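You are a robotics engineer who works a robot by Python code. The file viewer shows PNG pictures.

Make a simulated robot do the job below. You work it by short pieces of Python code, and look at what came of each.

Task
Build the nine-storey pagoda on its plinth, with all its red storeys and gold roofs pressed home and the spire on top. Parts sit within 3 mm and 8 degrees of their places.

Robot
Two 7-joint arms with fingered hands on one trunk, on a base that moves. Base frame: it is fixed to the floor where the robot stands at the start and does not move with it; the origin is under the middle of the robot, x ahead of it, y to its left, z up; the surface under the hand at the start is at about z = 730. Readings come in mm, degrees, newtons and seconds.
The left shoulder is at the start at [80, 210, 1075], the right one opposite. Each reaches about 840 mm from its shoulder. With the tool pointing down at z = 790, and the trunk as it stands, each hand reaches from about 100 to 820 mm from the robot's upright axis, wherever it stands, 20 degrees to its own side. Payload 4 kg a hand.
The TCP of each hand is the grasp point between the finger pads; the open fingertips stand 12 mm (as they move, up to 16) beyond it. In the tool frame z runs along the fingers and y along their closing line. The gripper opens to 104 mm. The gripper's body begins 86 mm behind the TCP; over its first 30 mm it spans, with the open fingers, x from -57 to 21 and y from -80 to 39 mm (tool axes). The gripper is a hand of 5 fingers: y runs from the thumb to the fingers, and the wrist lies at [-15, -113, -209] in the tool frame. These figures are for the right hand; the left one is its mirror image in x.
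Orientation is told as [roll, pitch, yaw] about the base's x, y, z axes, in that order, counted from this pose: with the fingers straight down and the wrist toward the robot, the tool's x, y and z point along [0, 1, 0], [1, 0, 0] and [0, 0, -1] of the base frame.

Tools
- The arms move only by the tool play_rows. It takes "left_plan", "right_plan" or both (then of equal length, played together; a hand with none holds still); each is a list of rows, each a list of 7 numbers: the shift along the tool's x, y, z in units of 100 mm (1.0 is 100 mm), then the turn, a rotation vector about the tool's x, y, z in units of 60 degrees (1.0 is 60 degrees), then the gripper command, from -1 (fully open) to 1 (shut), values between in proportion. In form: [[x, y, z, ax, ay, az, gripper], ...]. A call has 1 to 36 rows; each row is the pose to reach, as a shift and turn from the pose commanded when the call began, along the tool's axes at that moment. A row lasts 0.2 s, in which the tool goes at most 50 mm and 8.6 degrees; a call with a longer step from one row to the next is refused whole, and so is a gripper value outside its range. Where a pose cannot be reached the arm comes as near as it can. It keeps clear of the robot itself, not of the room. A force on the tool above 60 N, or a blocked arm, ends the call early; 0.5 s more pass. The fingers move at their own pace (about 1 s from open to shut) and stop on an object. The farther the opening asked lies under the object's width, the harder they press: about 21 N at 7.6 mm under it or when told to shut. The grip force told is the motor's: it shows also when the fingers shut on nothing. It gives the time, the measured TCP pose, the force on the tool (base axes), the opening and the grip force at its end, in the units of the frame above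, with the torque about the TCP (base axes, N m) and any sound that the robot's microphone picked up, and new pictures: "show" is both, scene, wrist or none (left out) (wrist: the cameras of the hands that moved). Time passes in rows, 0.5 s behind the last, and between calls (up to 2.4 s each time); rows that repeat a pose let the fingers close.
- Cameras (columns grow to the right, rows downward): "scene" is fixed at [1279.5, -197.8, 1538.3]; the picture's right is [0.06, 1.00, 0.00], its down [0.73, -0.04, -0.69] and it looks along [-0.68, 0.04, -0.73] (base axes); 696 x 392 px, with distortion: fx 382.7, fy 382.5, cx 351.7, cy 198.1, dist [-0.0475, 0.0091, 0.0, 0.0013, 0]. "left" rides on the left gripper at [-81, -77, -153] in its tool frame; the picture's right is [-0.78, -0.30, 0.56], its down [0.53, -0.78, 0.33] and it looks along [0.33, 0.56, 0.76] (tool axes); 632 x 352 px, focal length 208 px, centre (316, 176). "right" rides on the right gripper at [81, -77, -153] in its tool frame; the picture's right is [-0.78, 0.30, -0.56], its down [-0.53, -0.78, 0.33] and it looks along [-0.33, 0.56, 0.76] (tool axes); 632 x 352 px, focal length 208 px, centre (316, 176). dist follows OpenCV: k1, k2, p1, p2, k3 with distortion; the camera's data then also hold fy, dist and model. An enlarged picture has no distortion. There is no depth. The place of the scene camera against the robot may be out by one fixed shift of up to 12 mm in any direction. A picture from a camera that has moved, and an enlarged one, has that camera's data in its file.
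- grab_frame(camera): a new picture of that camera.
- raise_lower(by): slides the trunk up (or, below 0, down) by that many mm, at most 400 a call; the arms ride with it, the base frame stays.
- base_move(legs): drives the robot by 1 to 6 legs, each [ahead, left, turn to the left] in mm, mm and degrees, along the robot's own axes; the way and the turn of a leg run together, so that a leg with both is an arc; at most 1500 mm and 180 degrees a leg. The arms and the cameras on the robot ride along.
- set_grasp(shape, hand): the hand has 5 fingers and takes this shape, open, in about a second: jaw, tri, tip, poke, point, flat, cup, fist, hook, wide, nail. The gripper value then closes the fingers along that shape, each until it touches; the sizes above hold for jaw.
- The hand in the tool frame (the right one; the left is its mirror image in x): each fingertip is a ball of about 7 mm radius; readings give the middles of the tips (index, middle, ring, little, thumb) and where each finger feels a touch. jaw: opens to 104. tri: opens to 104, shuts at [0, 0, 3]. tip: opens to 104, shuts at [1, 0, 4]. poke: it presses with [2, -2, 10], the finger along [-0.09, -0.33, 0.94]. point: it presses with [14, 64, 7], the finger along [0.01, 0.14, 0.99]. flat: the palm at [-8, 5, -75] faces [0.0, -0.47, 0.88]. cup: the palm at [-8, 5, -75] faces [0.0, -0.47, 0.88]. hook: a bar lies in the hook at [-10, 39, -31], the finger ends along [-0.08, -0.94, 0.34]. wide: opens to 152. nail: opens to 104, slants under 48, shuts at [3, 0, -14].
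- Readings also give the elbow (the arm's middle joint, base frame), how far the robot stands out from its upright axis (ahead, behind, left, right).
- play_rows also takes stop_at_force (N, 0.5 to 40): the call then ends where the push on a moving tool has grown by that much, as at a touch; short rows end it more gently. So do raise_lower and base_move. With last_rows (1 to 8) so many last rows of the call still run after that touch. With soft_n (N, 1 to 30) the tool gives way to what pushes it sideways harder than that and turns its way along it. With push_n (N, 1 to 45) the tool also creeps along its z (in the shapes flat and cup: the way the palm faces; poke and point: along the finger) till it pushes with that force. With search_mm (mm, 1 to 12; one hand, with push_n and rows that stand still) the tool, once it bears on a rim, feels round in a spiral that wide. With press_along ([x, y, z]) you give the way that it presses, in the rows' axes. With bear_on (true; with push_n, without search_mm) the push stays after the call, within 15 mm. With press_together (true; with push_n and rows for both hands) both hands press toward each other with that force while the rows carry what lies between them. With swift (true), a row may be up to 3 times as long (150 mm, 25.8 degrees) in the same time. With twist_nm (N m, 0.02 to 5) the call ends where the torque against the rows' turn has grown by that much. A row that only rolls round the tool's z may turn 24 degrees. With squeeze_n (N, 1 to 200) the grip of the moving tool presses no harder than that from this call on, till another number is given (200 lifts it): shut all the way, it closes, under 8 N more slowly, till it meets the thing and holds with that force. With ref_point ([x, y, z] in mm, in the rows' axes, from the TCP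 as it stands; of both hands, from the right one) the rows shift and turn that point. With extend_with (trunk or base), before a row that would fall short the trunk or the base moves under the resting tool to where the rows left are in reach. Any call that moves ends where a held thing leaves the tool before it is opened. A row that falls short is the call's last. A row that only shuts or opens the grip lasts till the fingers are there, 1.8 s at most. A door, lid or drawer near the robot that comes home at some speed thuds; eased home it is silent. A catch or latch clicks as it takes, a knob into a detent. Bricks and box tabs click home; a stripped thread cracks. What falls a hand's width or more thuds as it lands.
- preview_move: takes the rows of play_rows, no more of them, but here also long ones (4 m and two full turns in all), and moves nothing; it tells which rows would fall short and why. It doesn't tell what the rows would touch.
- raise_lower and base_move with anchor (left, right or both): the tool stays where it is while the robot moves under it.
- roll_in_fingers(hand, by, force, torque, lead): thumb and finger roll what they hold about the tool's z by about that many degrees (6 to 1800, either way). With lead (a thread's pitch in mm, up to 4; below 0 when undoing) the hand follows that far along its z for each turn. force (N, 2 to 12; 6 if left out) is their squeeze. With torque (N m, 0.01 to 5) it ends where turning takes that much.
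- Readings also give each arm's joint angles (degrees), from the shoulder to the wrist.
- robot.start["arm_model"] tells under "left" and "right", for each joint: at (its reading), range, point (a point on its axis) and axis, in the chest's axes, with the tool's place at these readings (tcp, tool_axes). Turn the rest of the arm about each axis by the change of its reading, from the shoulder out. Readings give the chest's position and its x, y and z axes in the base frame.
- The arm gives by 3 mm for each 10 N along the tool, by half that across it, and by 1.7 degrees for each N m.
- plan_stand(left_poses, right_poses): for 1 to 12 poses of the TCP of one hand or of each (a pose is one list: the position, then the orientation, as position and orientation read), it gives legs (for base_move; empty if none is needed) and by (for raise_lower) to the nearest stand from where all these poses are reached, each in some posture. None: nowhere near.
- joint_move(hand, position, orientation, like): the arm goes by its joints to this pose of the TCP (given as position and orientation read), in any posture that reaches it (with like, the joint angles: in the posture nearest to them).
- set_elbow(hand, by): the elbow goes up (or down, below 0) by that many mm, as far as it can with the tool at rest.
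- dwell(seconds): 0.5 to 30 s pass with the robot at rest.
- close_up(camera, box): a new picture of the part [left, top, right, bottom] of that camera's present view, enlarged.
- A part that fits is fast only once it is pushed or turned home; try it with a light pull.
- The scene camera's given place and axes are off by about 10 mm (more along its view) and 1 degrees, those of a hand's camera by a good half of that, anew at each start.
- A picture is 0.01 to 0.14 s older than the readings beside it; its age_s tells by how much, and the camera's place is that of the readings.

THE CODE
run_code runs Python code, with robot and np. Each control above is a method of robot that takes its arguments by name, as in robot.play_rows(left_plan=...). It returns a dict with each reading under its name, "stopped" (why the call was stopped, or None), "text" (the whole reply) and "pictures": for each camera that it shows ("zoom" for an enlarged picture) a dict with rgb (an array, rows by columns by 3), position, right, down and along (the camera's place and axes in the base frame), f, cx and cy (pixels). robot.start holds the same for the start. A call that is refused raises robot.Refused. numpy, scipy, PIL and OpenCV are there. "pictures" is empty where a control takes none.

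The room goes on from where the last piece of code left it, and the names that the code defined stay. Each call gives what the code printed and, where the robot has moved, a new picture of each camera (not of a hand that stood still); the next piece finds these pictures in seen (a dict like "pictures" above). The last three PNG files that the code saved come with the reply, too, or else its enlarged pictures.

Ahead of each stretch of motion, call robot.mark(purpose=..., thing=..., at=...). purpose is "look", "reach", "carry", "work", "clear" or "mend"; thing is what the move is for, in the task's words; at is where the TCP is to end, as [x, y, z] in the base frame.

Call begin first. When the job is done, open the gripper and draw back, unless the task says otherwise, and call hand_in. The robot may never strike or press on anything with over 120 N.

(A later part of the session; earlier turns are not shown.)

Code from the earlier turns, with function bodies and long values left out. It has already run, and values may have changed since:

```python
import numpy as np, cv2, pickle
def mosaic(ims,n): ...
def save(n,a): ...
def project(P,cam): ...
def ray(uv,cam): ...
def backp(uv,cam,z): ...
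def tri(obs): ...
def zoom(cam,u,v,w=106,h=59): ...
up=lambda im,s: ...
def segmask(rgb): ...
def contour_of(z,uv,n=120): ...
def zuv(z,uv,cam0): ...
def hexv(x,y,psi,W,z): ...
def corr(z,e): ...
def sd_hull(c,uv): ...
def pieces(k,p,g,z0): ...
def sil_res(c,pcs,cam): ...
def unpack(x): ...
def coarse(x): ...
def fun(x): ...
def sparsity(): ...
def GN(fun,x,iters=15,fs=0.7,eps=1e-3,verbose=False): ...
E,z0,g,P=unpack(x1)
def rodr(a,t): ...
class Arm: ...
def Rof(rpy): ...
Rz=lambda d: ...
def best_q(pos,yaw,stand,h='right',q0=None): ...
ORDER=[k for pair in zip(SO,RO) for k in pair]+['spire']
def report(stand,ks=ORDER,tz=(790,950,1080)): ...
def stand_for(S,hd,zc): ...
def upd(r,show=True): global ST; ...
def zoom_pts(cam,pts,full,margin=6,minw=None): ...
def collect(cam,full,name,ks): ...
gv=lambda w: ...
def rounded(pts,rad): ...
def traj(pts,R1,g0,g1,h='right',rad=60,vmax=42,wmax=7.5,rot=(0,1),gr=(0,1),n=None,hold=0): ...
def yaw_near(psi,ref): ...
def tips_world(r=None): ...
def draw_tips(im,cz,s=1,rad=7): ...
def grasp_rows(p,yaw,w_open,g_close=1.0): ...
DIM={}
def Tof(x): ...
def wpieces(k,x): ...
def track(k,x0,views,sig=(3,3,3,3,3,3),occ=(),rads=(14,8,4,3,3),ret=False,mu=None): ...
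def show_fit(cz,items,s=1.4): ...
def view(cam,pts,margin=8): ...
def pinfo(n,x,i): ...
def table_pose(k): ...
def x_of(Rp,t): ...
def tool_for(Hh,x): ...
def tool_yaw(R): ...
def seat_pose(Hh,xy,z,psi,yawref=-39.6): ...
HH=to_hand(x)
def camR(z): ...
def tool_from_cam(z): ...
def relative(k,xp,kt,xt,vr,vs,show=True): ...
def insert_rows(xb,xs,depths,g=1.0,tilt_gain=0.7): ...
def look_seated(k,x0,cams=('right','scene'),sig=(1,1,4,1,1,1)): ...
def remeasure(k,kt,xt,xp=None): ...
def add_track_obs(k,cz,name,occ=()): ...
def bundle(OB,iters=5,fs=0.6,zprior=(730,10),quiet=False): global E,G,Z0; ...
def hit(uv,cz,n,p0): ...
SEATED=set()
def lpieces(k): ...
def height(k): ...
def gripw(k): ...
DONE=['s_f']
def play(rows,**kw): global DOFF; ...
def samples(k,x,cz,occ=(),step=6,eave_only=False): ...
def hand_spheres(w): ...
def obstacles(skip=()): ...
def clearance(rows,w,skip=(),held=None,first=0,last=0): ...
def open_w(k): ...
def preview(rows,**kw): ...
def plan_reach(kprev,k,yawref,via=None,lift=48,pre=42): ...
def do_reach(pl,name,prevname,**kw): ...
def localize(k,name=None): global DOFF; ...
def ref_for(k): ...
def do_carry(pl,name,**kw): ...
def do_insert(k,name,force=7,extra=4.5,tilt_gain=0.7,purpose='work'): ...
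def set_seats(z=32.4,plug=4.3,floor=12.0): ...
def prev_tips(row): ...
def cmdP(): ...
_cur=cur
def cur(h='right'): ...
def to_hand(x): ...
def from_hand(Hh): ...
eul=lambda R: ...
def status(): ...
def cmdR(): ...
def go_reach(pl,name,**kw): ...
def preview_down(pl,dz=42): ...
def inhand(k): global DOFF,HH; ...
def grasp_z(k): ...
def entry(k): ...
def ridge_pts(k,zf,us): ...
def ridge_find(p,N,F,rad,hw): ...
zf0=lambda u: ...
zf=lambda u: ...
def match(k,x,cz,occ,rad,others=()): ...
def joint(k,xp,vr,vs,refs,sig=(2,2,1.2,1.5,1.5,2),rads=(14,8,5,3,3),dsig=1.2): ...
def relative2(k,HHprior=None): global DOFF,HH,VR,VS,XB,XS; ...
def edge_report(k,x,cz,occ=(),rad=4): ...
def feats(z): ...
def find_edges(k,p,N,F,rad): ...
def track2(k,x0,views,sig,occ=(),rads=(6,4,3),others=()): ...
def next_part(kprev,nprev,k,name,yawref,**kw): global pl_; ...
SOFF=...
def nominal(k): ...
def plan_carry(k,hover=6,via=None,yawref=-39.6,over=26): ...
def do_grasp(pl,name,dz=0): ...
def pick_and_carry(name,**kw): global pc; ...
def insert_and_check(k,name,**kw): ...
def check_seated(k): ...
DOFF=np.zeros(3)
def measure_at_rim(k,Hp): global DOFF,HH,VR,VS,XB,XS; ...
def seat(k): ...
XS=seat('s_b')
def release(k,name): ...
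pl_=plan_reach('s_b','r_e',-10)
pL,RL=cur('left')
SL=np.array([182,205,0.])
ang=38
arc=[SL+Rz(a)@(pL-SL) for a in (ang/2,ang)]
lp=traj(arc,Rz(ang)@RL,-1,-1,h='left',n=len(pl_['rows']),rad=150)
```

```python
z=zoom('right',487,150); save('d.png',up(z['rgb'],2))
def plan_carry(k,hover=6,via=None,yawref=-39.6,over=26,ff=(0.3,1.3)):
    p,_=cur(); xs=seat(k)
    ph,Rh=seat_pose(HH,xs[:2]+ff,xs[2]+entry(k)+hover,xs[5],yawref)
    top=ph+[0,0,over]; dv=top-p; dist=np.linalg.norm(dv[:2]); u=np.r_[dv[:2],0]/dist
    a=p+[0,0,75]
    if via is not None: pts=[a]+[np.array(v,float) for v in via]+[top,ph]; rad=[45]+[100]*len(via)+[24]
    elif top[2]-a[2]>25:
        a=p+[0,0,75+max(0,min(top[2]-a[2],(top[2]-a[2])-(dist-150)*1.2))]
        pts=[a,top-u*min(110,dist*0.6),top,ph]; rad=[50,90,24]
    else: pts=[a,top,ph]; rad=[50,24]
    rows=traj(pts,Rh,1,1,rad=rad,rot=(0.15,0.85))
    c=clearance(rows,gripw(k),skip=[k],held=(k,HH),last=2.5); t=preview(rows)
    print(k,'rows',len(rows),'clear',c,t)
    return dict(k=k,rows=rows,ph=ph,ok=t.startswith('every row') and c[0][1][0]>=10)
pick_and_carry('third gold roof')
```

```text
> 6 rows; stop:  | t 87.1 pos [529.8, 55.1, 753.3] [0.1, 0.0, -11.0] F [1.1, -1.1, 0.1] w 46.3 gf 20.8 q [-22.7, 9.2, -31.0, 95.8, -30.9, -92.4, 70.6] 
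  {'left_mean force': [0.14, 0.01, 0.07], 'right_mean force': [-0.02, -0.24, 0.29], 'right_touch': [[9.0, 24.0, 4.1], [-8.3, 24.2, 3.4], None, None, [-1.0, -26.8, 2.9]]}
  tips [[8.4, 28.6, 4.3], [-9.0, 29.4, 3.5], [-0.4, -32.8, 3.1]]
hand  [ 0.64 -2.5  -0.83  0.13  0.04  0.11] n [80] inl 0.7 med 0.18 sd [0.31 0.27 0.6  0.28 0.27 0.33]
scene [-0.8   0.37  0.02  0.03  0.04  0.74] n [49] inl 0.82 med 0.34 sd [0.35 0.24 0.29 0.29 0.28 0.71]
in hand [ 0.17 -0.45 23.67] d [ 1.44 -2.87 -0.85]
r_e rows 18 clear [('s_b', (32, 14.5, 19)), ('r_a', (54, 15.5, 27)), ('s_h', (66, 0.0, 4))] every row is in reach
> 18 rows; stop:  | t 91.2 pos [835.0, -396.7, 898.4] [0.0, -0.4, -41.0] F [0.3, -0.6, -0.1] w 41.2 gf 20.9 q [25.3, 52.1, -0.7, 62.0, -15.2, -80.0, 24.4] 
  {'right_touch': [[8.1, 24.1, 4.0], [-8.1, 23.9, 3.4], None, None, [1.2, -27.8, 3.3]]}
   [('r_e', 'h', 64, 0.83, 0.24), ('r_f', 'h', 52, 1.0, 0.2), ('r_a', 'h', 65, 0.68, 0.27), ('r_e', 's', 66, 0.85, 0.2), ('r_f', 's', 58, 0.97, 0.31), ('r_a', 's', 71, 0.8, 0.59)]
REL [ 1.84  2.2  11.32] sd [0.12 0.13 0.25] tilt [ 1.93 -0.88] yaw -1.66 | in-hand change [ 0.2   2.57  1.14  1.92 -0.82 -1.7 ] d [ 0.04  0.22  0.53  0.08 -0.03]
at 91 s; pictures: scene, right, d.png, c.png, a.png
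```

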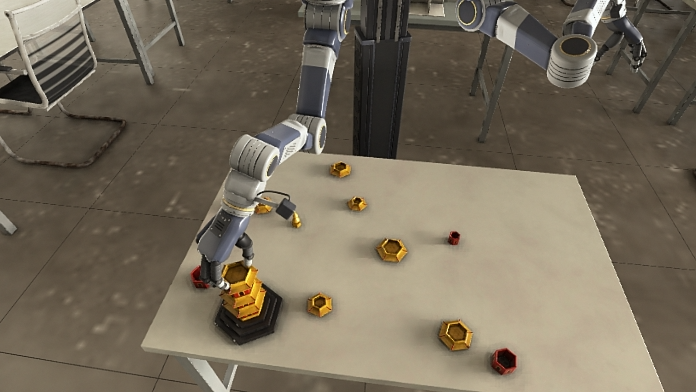

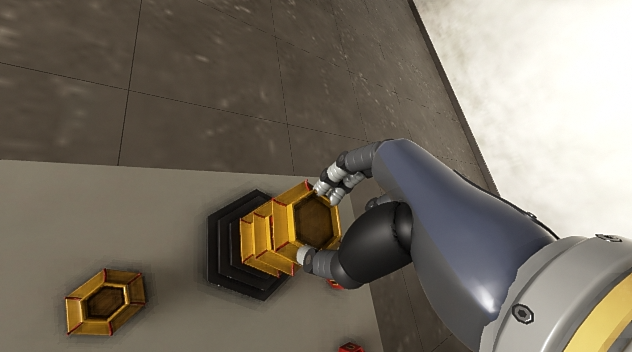

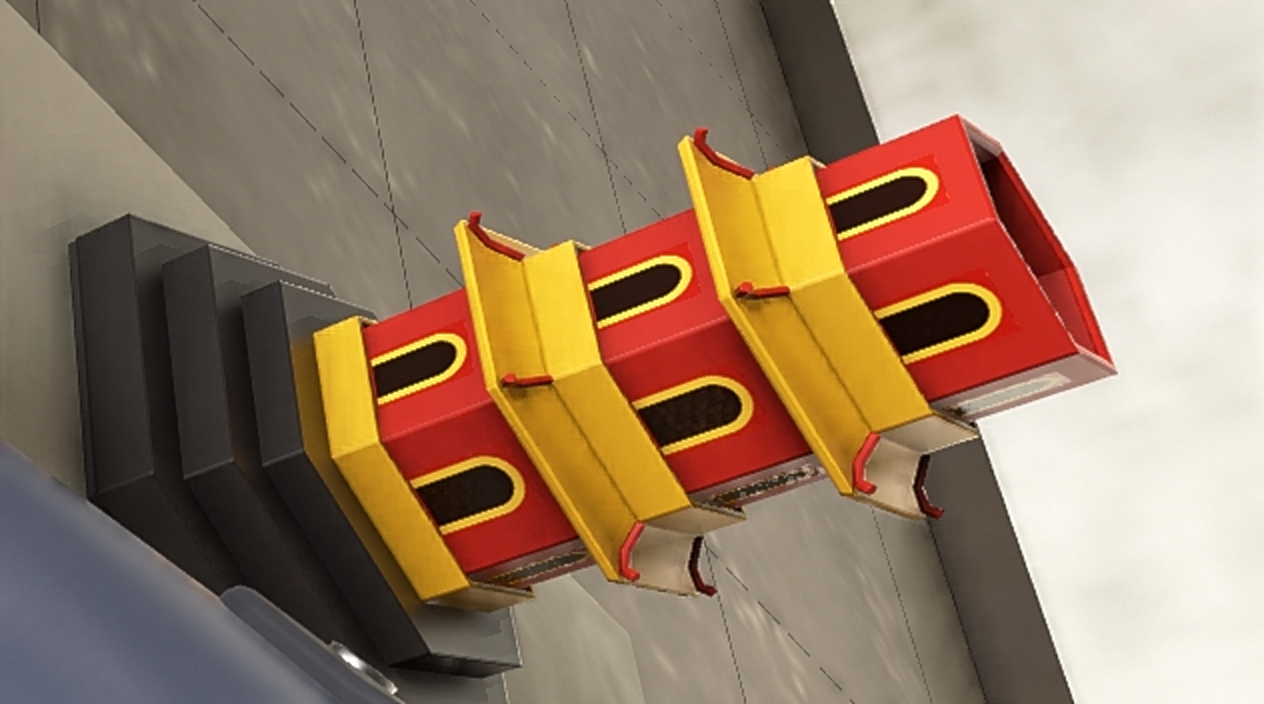

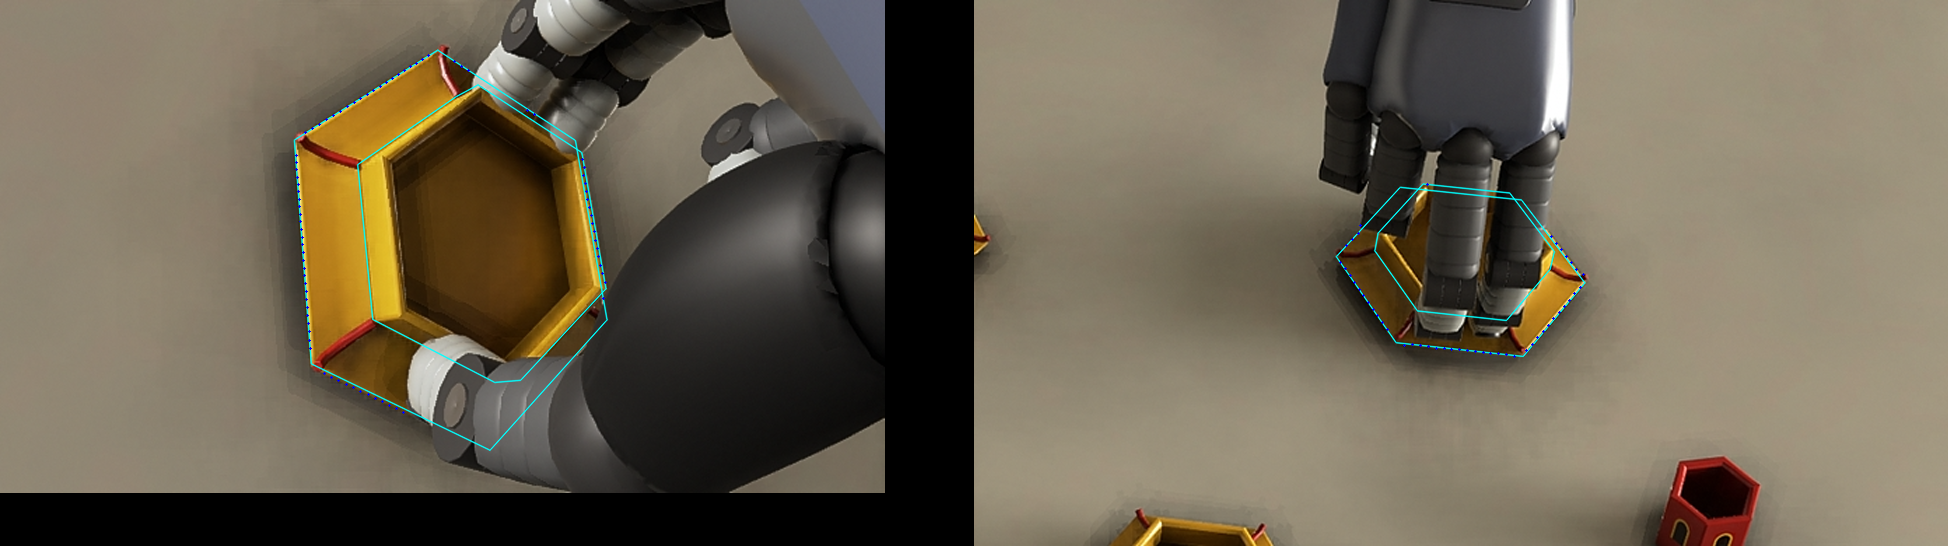

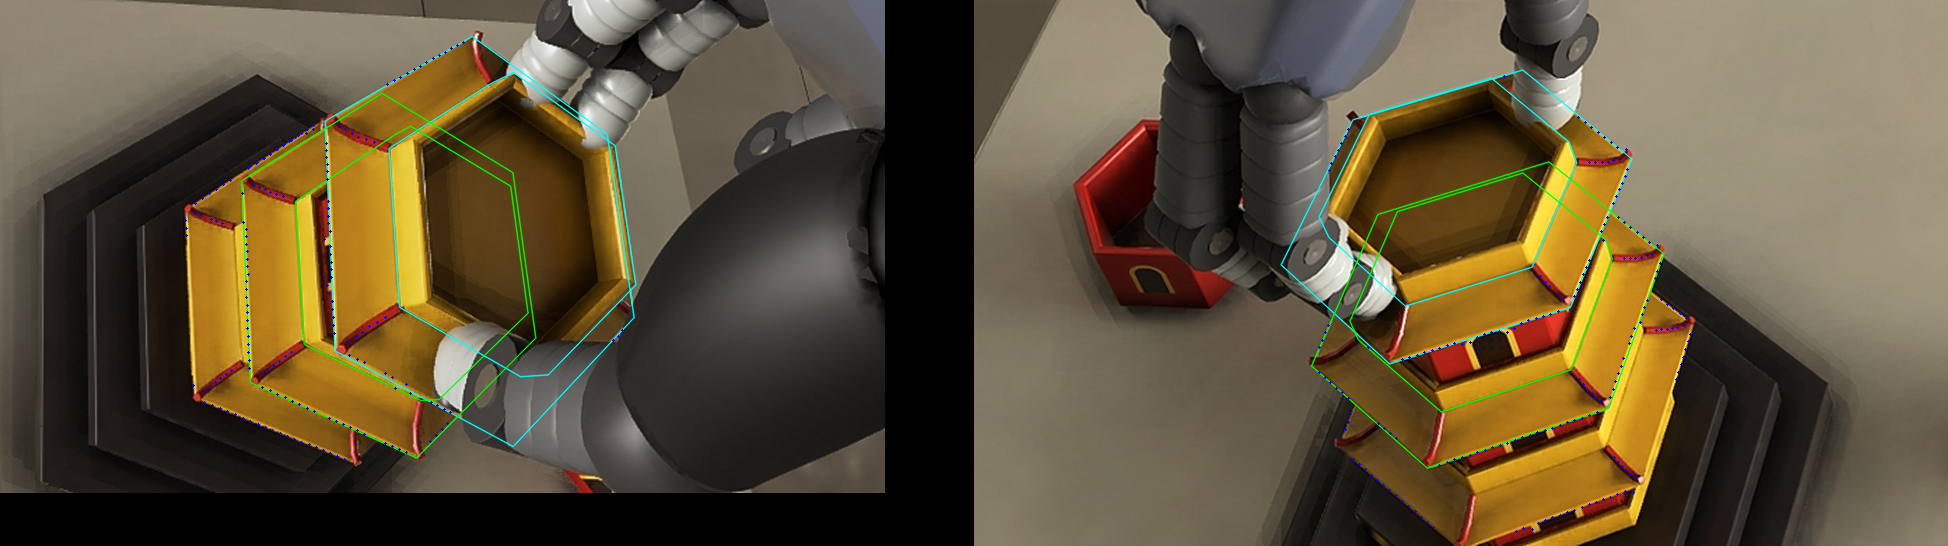

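```python
def insert_and_check(k,name,**kw):
    global HH
    kw.setdefault('tilt_gain',0.85 if k[:2]=='r_' else 0.5); kw.setdefault('force',8); kw.setdefault('extra',8)
    Hp=HH; r=do_insert(k,name,**kw); snap=r.get('heard')=='snap'
    if k[:2]=='s_':
        measure_at_rim(k,Hp)
    else: relative2(k)
    if snap and abs(XB[2]-XS[2])<1.2:
        o=XB-nominal(k); o[5]=(o[5]+30)%60-30; o[3:5]=0; print('HOME; offset from nominal',o.round(2))
        prev=seat(k)-nominal(k); o[:3]=prev[:3]+np.clip(o[:3]-prev[:3],-.5,.5)*0.8; SOFF[k]=o; return True
    print('NOT HOME?'); return False
ok=insert_and_check('r_e','third gold roof')
```

```text
> 10 rows; stop: stopped in row 10 (right hand): the force on the tool changed by as much as was asked; the | t 93.7 pos [832.0, -398.1, 887.2] [-1.8, -1.0, -39.6] F [-0.4, -0.7, 1.5] w 41.6 gf 20.9 q [25.3, 50.9, -1.5, 61.5, -15.9, -78.3, 23.6] 
  {'right_touch': [[8.9, 24.0, 4.0], [-9.1, 24.1, 3.9], None, None, [1.3, -27.7, 3.4]], 'heard': 'snap'}
gap was 11.3 went down about 11.9 HEARD snap
   [('r_e', 'h', 66, 0.86, 0.17), ('r_f', 'h', 53, 1.0, 0.06), ('r_a', 'h', 69, 0.72, 0.37), ('r_e', 's', 54, 0.85, 0.16), ('r_f', 's', 64, 0.97, 0.25), ('r_a', 's', 68, 0.82, 0.58)]
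REL [-0.26  0.06 -0.11] sd [0.12 0.15 0.29] tilt [0.13 0.3 ] yaw 0.11 | in-hand change [-0.38 -0.2   0.5   0.06  0.46  0.43] d [ 0.67  0.41  0.35  0.01 -0.01]
HOME; offset from nominal [-0.18  0.13  0.4   0.    0.   -1.04]
at 94 s; pictures: scene, right, a.png
```

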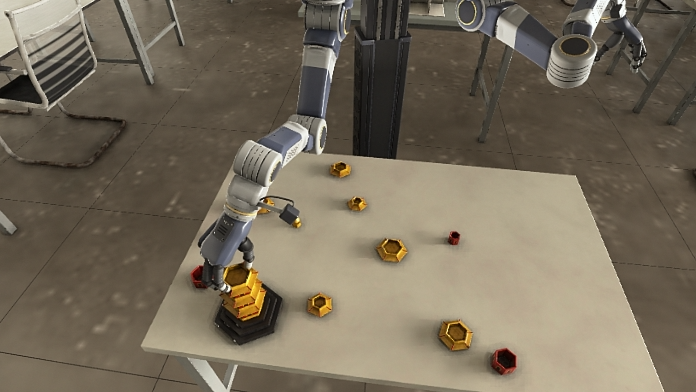

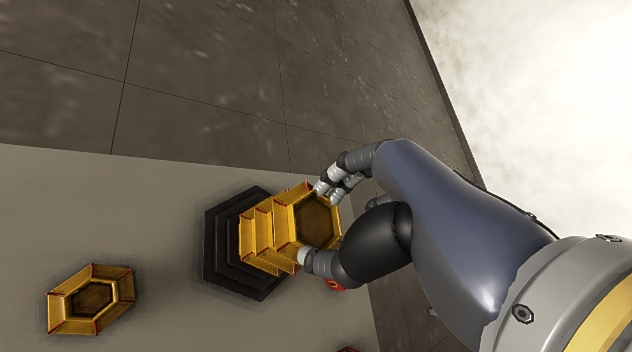

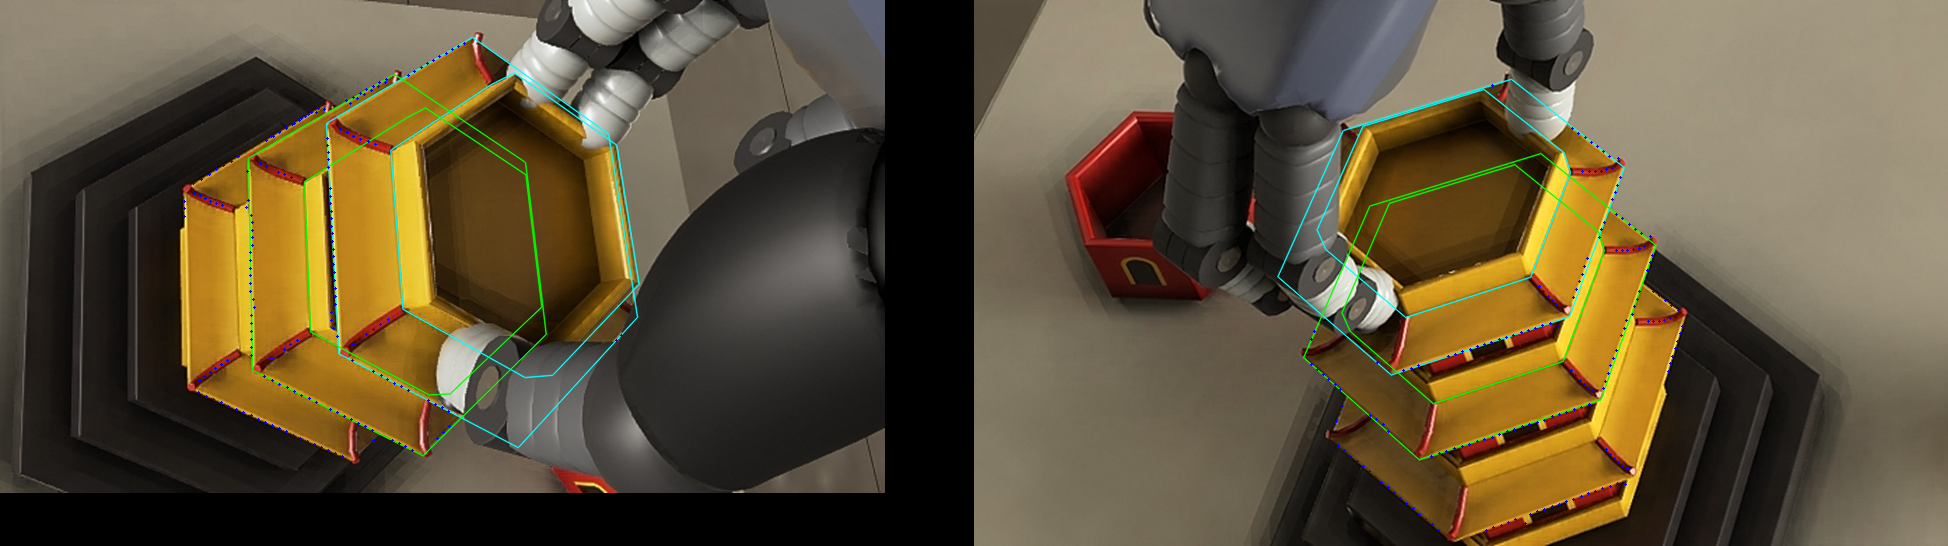

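```python
next_part('r_e','third gold roof','s_e','fourth red storey',-4)
```

```text
> 1 rows; stop:  | t 96.0 pos [831.0, -395.6, 886.3] [-1.8, -1.1, -39.6] F [-0.6, 0.3, 1.0] w 68.9 gf 0.0 q [25.3, 50.4, -1.6, 62.2, -16.0, -78.4, 23.6] 
  {'left_mean force': [0.01, 0.13, -0.08], 'right_mean force': [-0.02, -0.38, 0.65]}
s_e yaw -4.1 rows 10 clear [('s_e', (29, 10.0, 1)), ('r_e', (31, 2.5, 1)), ('s_b', (46, 2.5, 1))] every row is in reach
> 10 rows; stop:  | t 98.5 pos [744.2, -522.6, 795.3] [-0.2, 0.0, -4.2] F [0.0, -0.3, 0.4] w 66.6 gf 0.0 q [48.2, 44.1, 6.3, 55.1, 19.3, -70.1, -41.5] 
  {}
on table s_e [ 0.38  1.76  0.72 -0.    0.01  0.02] n [110] inl 1.0 med 0.14 sd [0.1  0.11 0.23 0.1  0.1  0.25]
seated r_e [-0.01 -0.03  0.36  0.05  0.16 -0.88] n [94] inl 0.86 med 0.19 sd [0.13 0.09 0.19 0.23 0.21 0.23]
at [ 744.6 -523.5  795.9] aim [ 743.4 -520.8  797.4]
elbow [416.2, -326.1, 938.4]
at 98 s; pictures: scene, right, b.png
```

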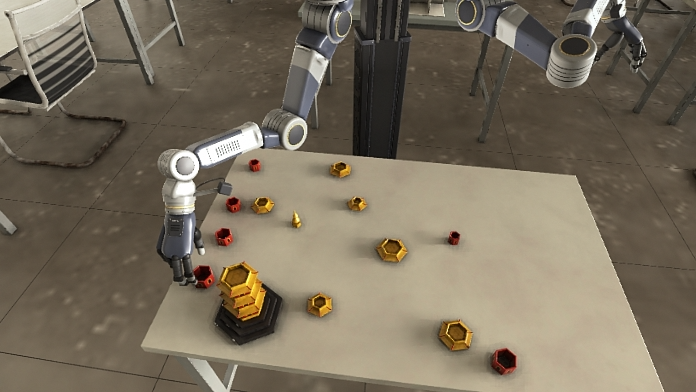

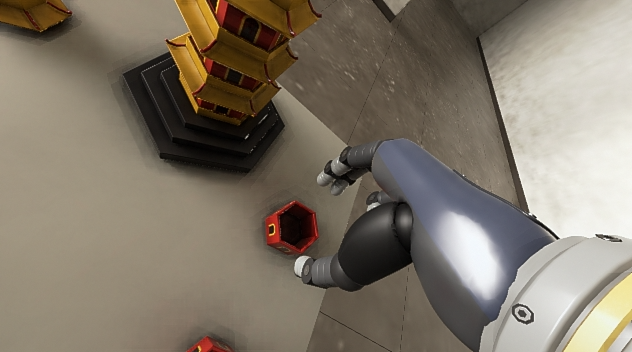

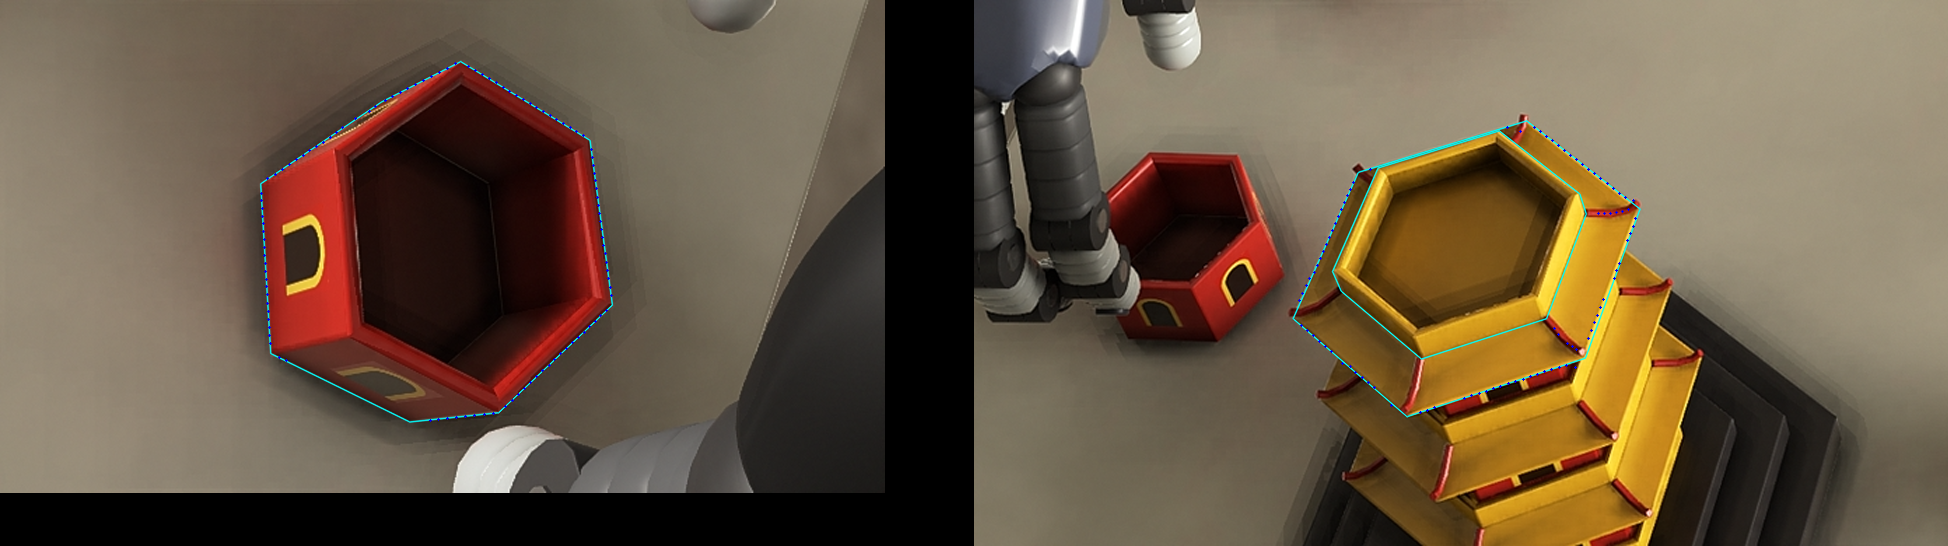

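```python
def inhand(k):
    global HH,DOFF
    x0=table_pose(k); pts=np.vstack(wpieces(k,x0)); vr=view('right',pts,10); vs=view('scene',pts,10)
    xh,ih=track2(k,x0,[vr],(3,3,1.2,.3,.3,2),rads=(20,10,4,3,3)); pinfo('hand ',xh-x0,ih)
    try: xs,i_s=track2(k,x0,[vs],(1.5,1.5,.3,.3,.3,2)); pinfo('scene',xs-x0,i_s)
    except Exception: xs,i_s=x0,None
    if i_s is None or i_s['n'][0]<12: xs=x0
    DOFF=np.zeros(3); HH=to_hand(xh); DOFF=xh[:3]-xs[:3]
    print('in hand',HH[1].round(2),'d',DOFF.round(2))
    save('a.png',mosaic([show_fit(vr,[(k,xh,ih)]),show_fit(vs,[(k,xs,i_s)])],2))
pick_and_carry('fourth red storey',ff=(0,0.7))
```

```text
> 5 rows; stop:  | t 101.0 pos [744.2, -520.7, 755.8] [-0.1, 0.0, -4.4] F [0.4, -1.1, 0.6] w 40.4 gf 21.1 q [47.9, 42.0, 6.7, 50.7, 20.1, -64.1, -43.9] 
  {'right_touch': [[9.8, 22.1, 3.8], [-8.0, 21.8, 3.3], None, None, [-0.8, -24.7, 2.3]]}
  tips [[9.3, 26.1, 4.7], [-7.7, 25.6, 4.1], [0.0, -28.7, 3.0]]
hand  [-0.28  1.61 -0.21 -0.07  0.08 -0.58] n [99] inl 0.84 med 0.19 sd [0.15 0.14 0.25 0.26 0.28 0.32]
scene [-1.26  0.31  0.04 -0.05 -0.03 -0.5 ] n [38] inl 0.95 med 0.27 sd [0.27 0.2  0.3  0.29 0.3  0.78]
in hand [-0.89 -1.32 25.38] d [ 0.98  1.3  -0.25]
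s_e rows 11 clear [('r_e', (32, 8.5, 25)), ('plinth', (37, 0.0, 4)), ('s_b', (48, 8.5, 25))] every row is in reach
> 11 rows; stop:  | t 103.6 pos [835.1, -395.9, 918.5] [-0.1, -0.4, -40.0] F [0.2, 0.6, -1.2] w 37.9 gf 20.7 q [25.1, 53.7, -0.4, 62.8, -14.8, -82.1, 22.8] 
  {'right_touch': [[8.9, 23.2, 4.1], [-9.5, 22.6, 4.1], None, None, [-0.4, -23.9, 3.1]]}
   [('s_e', 'h', 89, 0.7, 0.3), ('r_a', 'h', 71, 0.65, 0.53), ('r_e', 'h', 78, 0.72, 0.31), ('s_e', 's', 68, 0.88, 0.36), ('r_a', 's', 69, 0.64, 0.86), ('r_e', 's', 68, 0.82, 0.31)]
REL [ 0.58  1.16 14.54] sd [0.15 0.21 0.22] tilt [ 0.44 -0.35] yaw -0.26 | in-hand change [ 0.12 -0.3   0.28  0.65 -0.12 -0.37] d [ 0.74 -1.38  0.08  0.16 -0.07]
at 104 s; pictures: scene, right, c.png, a.png
```

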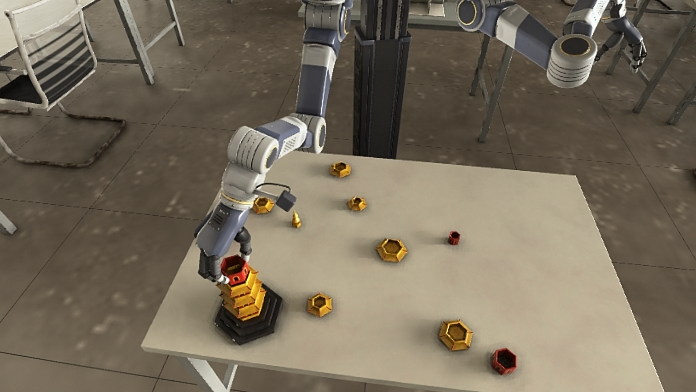

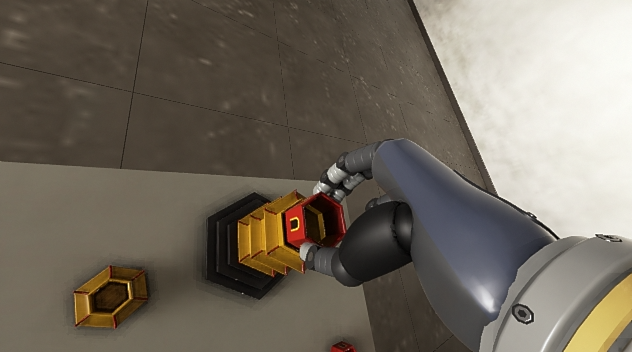

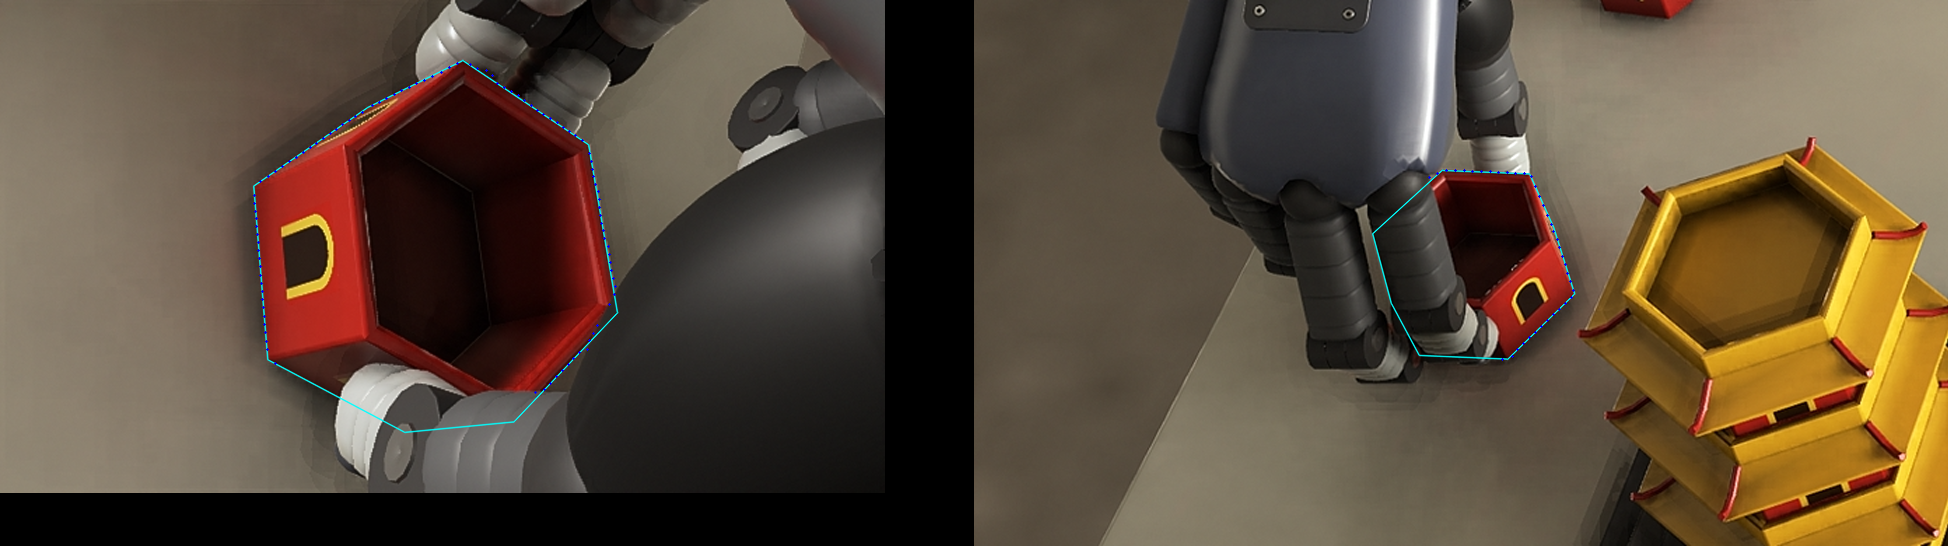

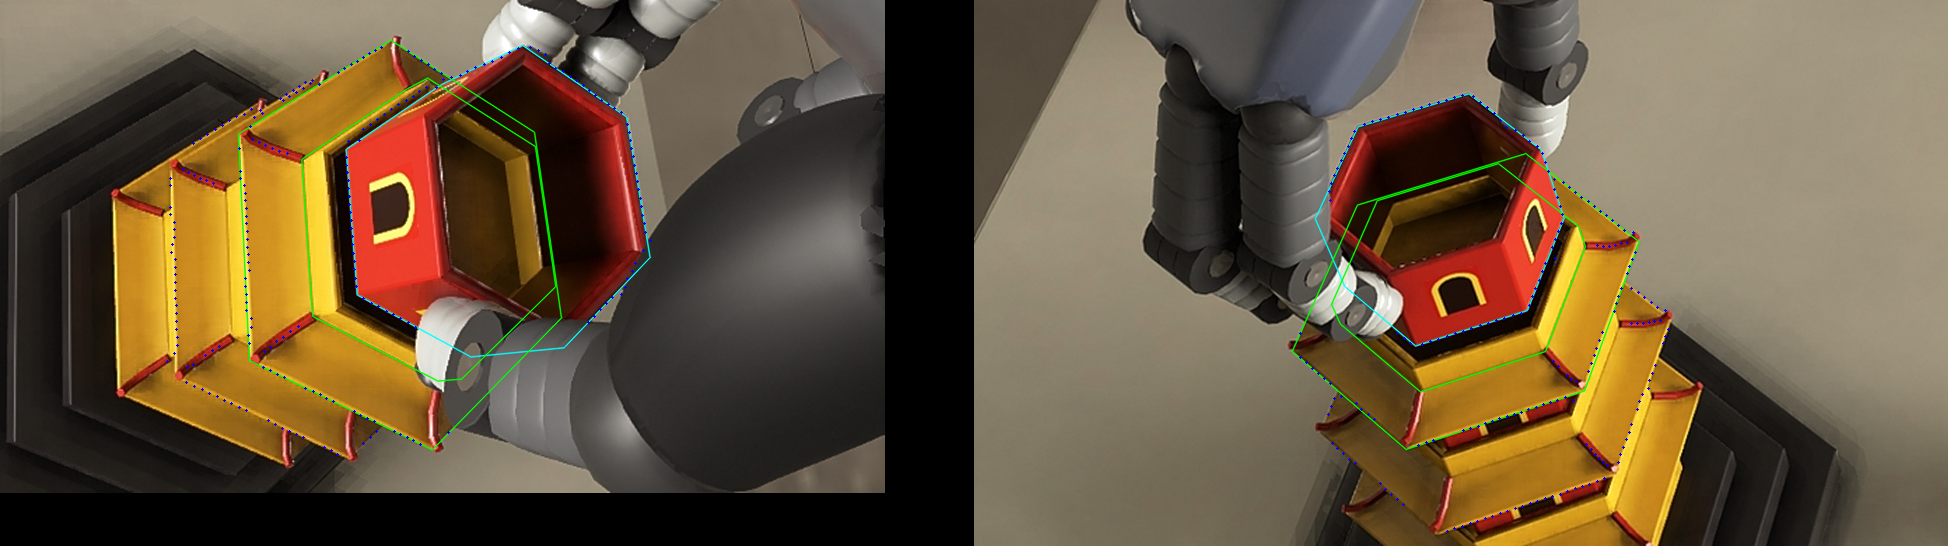

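```python
ok=insert_and_check('s_e','fourth red storey')
```

```text
> 12 rows; stop: stopped in row 12 (right hand): the force on the tool changed by as much as was asked; the | t 106.5 pos [834.3, -395.5, 902.1] [-0.2, -0.1, -40.0] F [1.1, 0.5, 2.1] w 37.3 gf 20.5 q [25.2, 52.6, -0.4, 61.8, -14.9, -80.4, 23.0] 
  {'right_touch': [[7.5, 22.4, 3.8], [-9.7, 21.5, 3.7], None, None, [-0.1, -24.2, 3.6]], 'heard': 'snap'}
gap was 14.5 went down about 15.0 HEARD snap
   [('s_e', 'h', 47, 0.74, 0.35), ('r_a', 'h', 72, 0.61, 0.48), ('r_e', 'h', 76, 0.88, 0.44), ('s_e', 's', 38, 0.89, 0.09), ('r_a', 's', 67, 0.75, 0.68), ('r_e', 's', 67, 0.85, 0.42)]
REL [-0.12  0.03  0.2 ] sd [0.17 0.22 0.24] tilt [0.53 0.04] yaw -0.06 | in-hand change [-0.29 -0.01  0.01  0.07 -0.07  0.2 ] d [-0.16 -0.02 -0.64  0.19  0.09]
HOME; offset from nominal [-0.13  0.    0.56  0.    0.   -0.94]
at 107 s; pictures: scene, right, a.png
```

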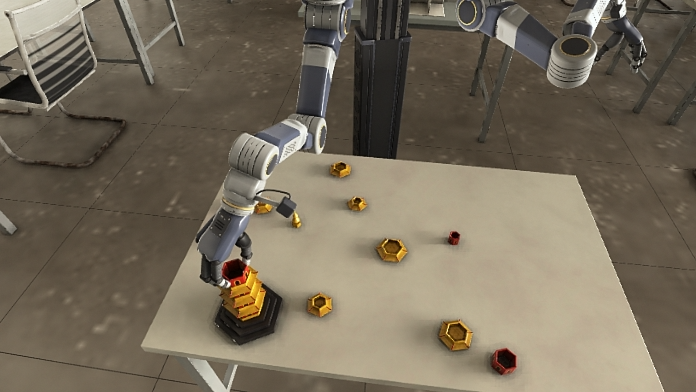

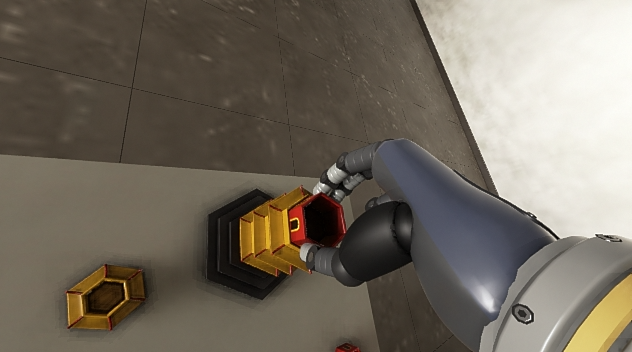

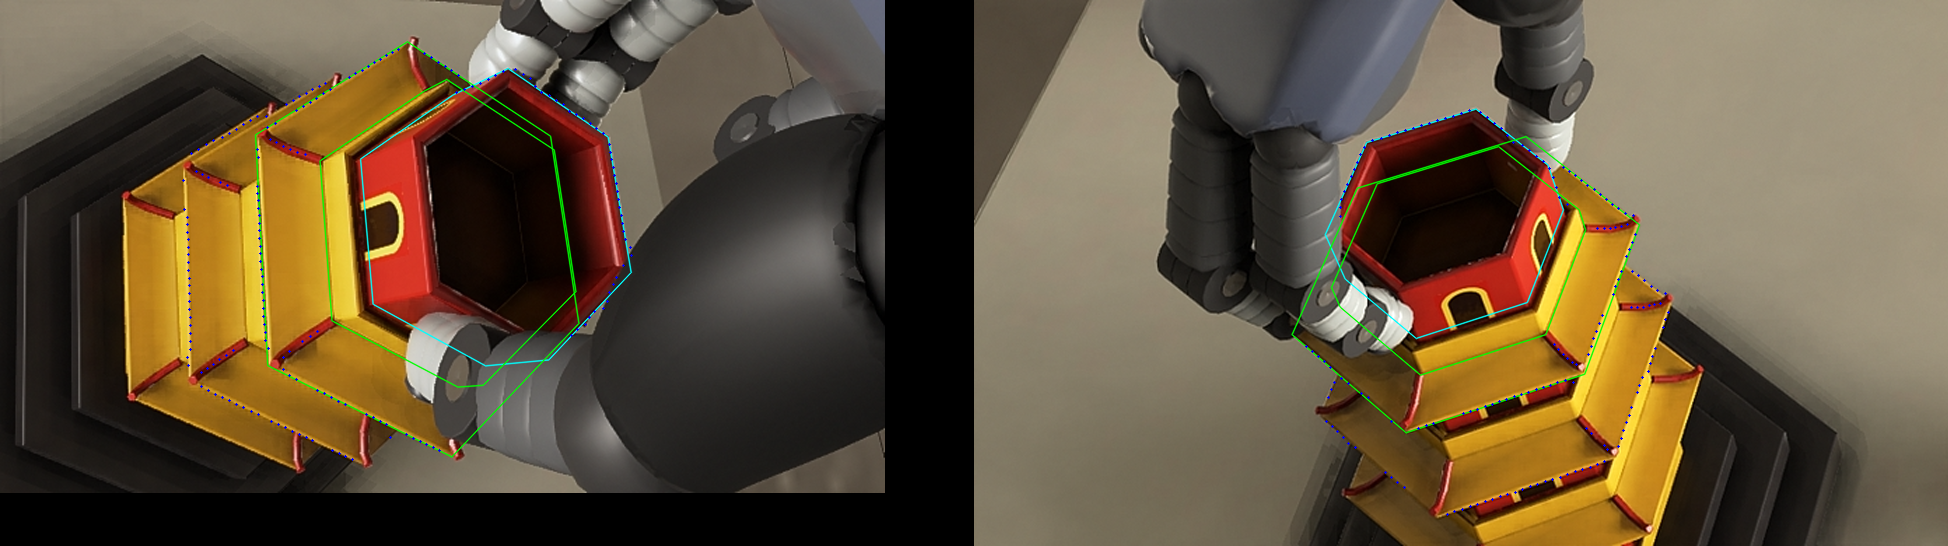

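```python
if next_part('s_e','fourth red storey','r_g','fourth gold roof',-10): pick_and_carry('fourth gold roof',ff=(0,0.3))
```

```text
> 1 rows; stop:  | t 108.0 pos [834.5, -396.7, 901.4] [-0.3, 0.0, -39.9] F [-0.7, 0.2, 0.1] w 62.0 gf 0.1 q [25.3, 52.4, -0.4, 61.9, -14.9, -80.3, 23.0] 
  {'left_mean force': [-0.01, -0.01, -0.2], 'right_mean force': [0.23, -0.05, 0.94]}
r_g yaw -10.5 rows 14 clear [('s_e', (24, 2.5, 0)), ('r_g', (32, 14.0, 0)), ('r_e', (45, 2.5, 0))] every row is in reach
> 14 rows; stop:  | t 112.0 pos [669.2, -52.0, 795.6] [-0.1, -0.3, -10.3] F [0.0, -0.8, -0.4] w 63.9 gf 0.2 q [-5.5, 16.1, -15.9, 96.3, -19.7, -83.1, 39.6] 
  {}
on table r_g [ 0.48 -0.7  -0.76 -0.01  0.03 -0.07] n [115] inl 0.99 med 0.17 sd [0.1  0.13 0.32 0.1  0.1  0.23]
seated s_e [-0.09 -0.11  0.57  0.08  0.01 -0.89] n [45] inl 0.89 med 0.13 sd [0.15 0.13 0.19 0.27 0.28 0.45]
at [670.3 -51.5 795.7] aim [670.9 -52.8 794.7]
elbow [326.2, -196.1, 875.1]
> 6 rows; stop:  | t 114.6 pos [673.2, -53.7, 752.2] [-0.1, -0.4, -10.3] F [0.9, 0.0, 3.3] w 45.0 gf 10.7 q [-5.1, 13.1, -15.7, 90.8, -20.9, -75.0, 42.1] 
  {'left_mean force': [-0.1, -0.08, 0.2], 'right_mean force': [0.53, -0.48, 1.96], 'right_touch': [None, [-7.6, 22.1, 11.5], None, None, [-0.3, -29.9, 3.9]]}
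  tips [[9.0, 28.1, 3.1], [-9.4, 23.9, 5.3], [0.6, -35.8, 3.6]]
hand  [-3.63  1.08  0.05  0.01  0.05 -0.45] n [71] inl 0.9 med 0.18 sd [0.2  0.2  0.58 0.29 0.28 0.23]
scene [-3.74  1.02  0.12  0.06 -0.   -0.51] n [44] inl 0.93 med 0.2 sd [0.3  0.16 0.3  0.28 0.3  0.47]
in hand [-0.27 -5.73 21.96] d [ 0.11  0.06 -0.07]
GRIP NOT SURE
at 115 s; pictures: scene, right, b.png, a.png
```

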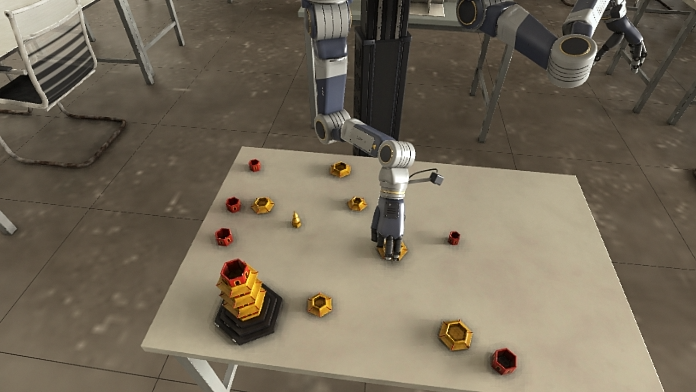

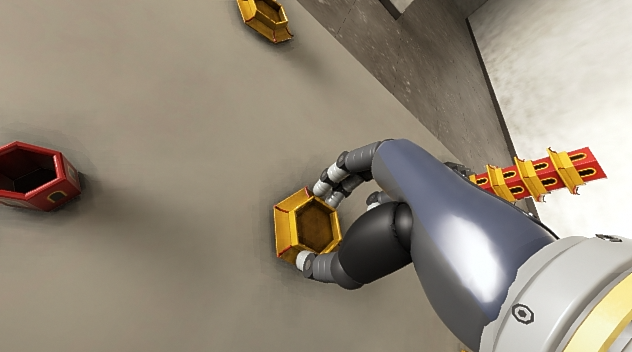

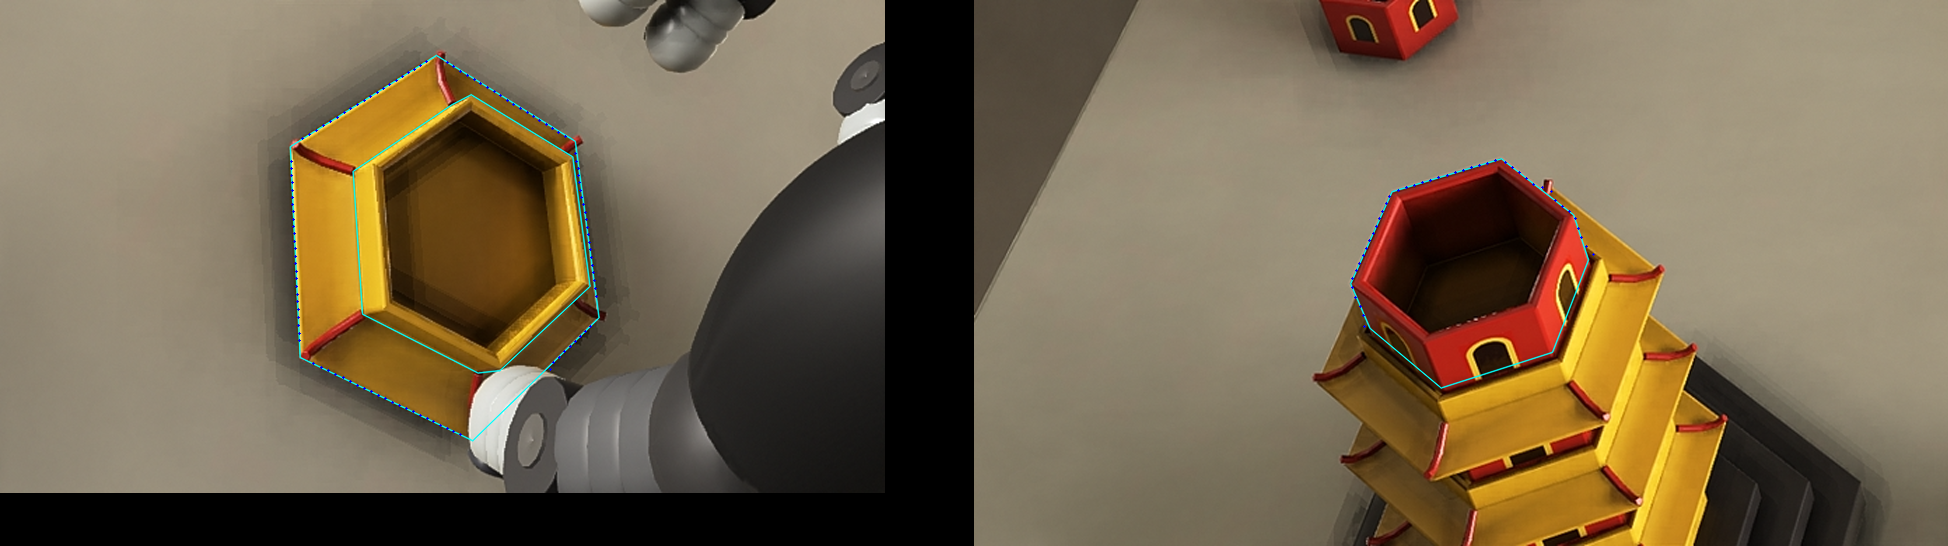

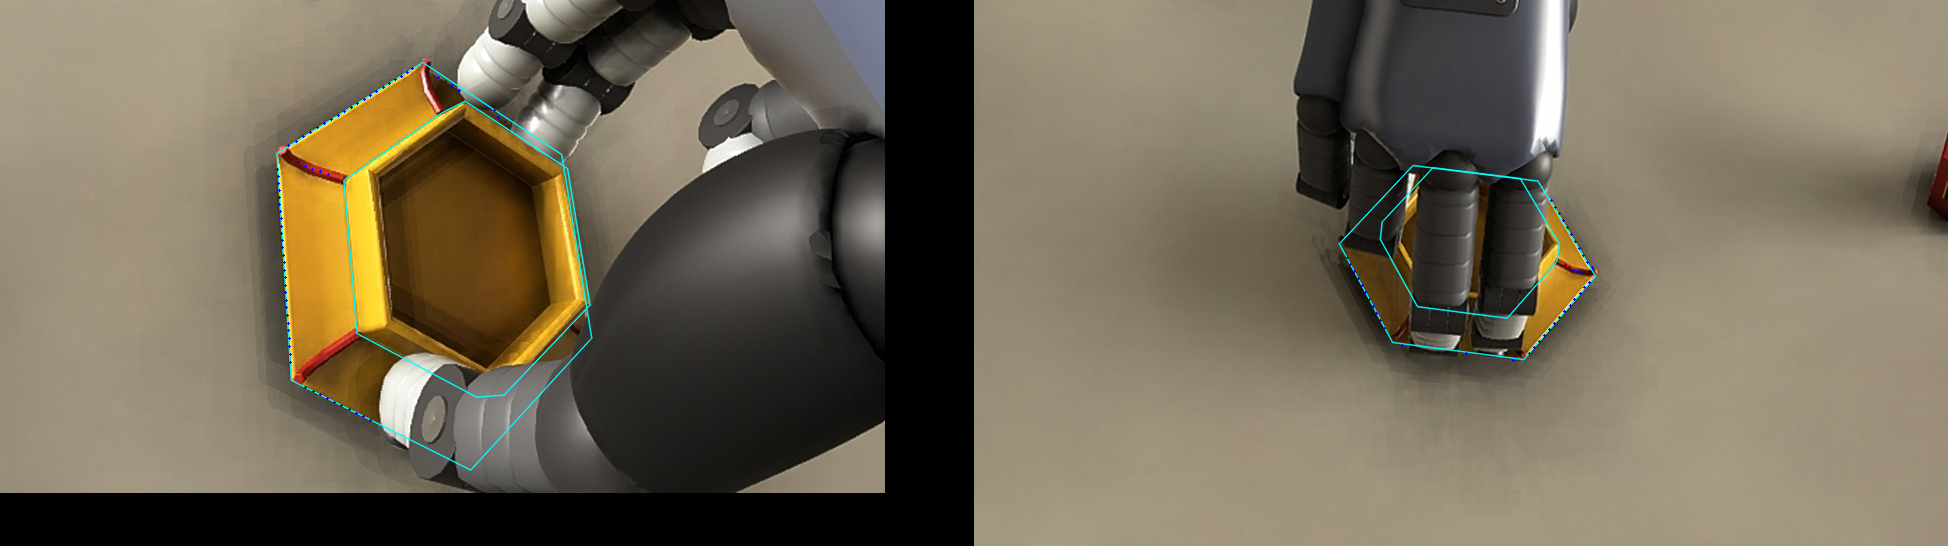

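```python
def grasp_z(k): return 22.9 if k[:2]=='r_' else min(25.0,DIM[k]['H']-3.0)
v=cmdR().T@[0,0,0.012]
robot.mark(purpose='mend',thing='fourth gold roof',at=[float(a) for a in _cur()[0]+[0,0,1.2]])
r=play([[float(a) for a in v]+[0,0,0,1.0]]*2); print('  tips',[r['right_fingertips'][j] for j in (0,1,4)])
P['r_g'][:2]+=[-3.7,1.0]; inhand('r_g')
```

```text
> 2 rows; stop:  | t 115.5 pos [670.9, -53.3, 752.7] [-0.1, -0.3, -10.3] F [-0.5, -0.6, -0.4] w 38.4 gf 20.8 q [-5.1, 13.1, -15.7, 91.0, -20.8, -75.3, 42.0] 
  {'right_touch': [[9.3, 20.8, 2.8], [-8.0, 19.6, 6.7], None, None, [-0.1, -28.1, 3.7]]}
  tips [[8.6, 24.9, 3.7], [-9.4, 23.8, 4.0], [-0.2, -33.1, 2.6]]
hand  [ 1.54 -1.15  0.35  0.    0.05 -1.  ] n [62] inl 1.0 med 0.2 sd [0.2  0.21 0.62 0.29 0.29 0.24]
scene [-0.14  0.04  0.01  0.04  0.03 -0.96] n [48] inl 0.77 med 0.28 sd [0.3  0.17 0.3  0.29 0.3  0.47]
in hand [-0.2  -4.17 21.87] d [ 1.68 -1.19  0.34]
at 115 s; pictures: scene, right, a.png
```

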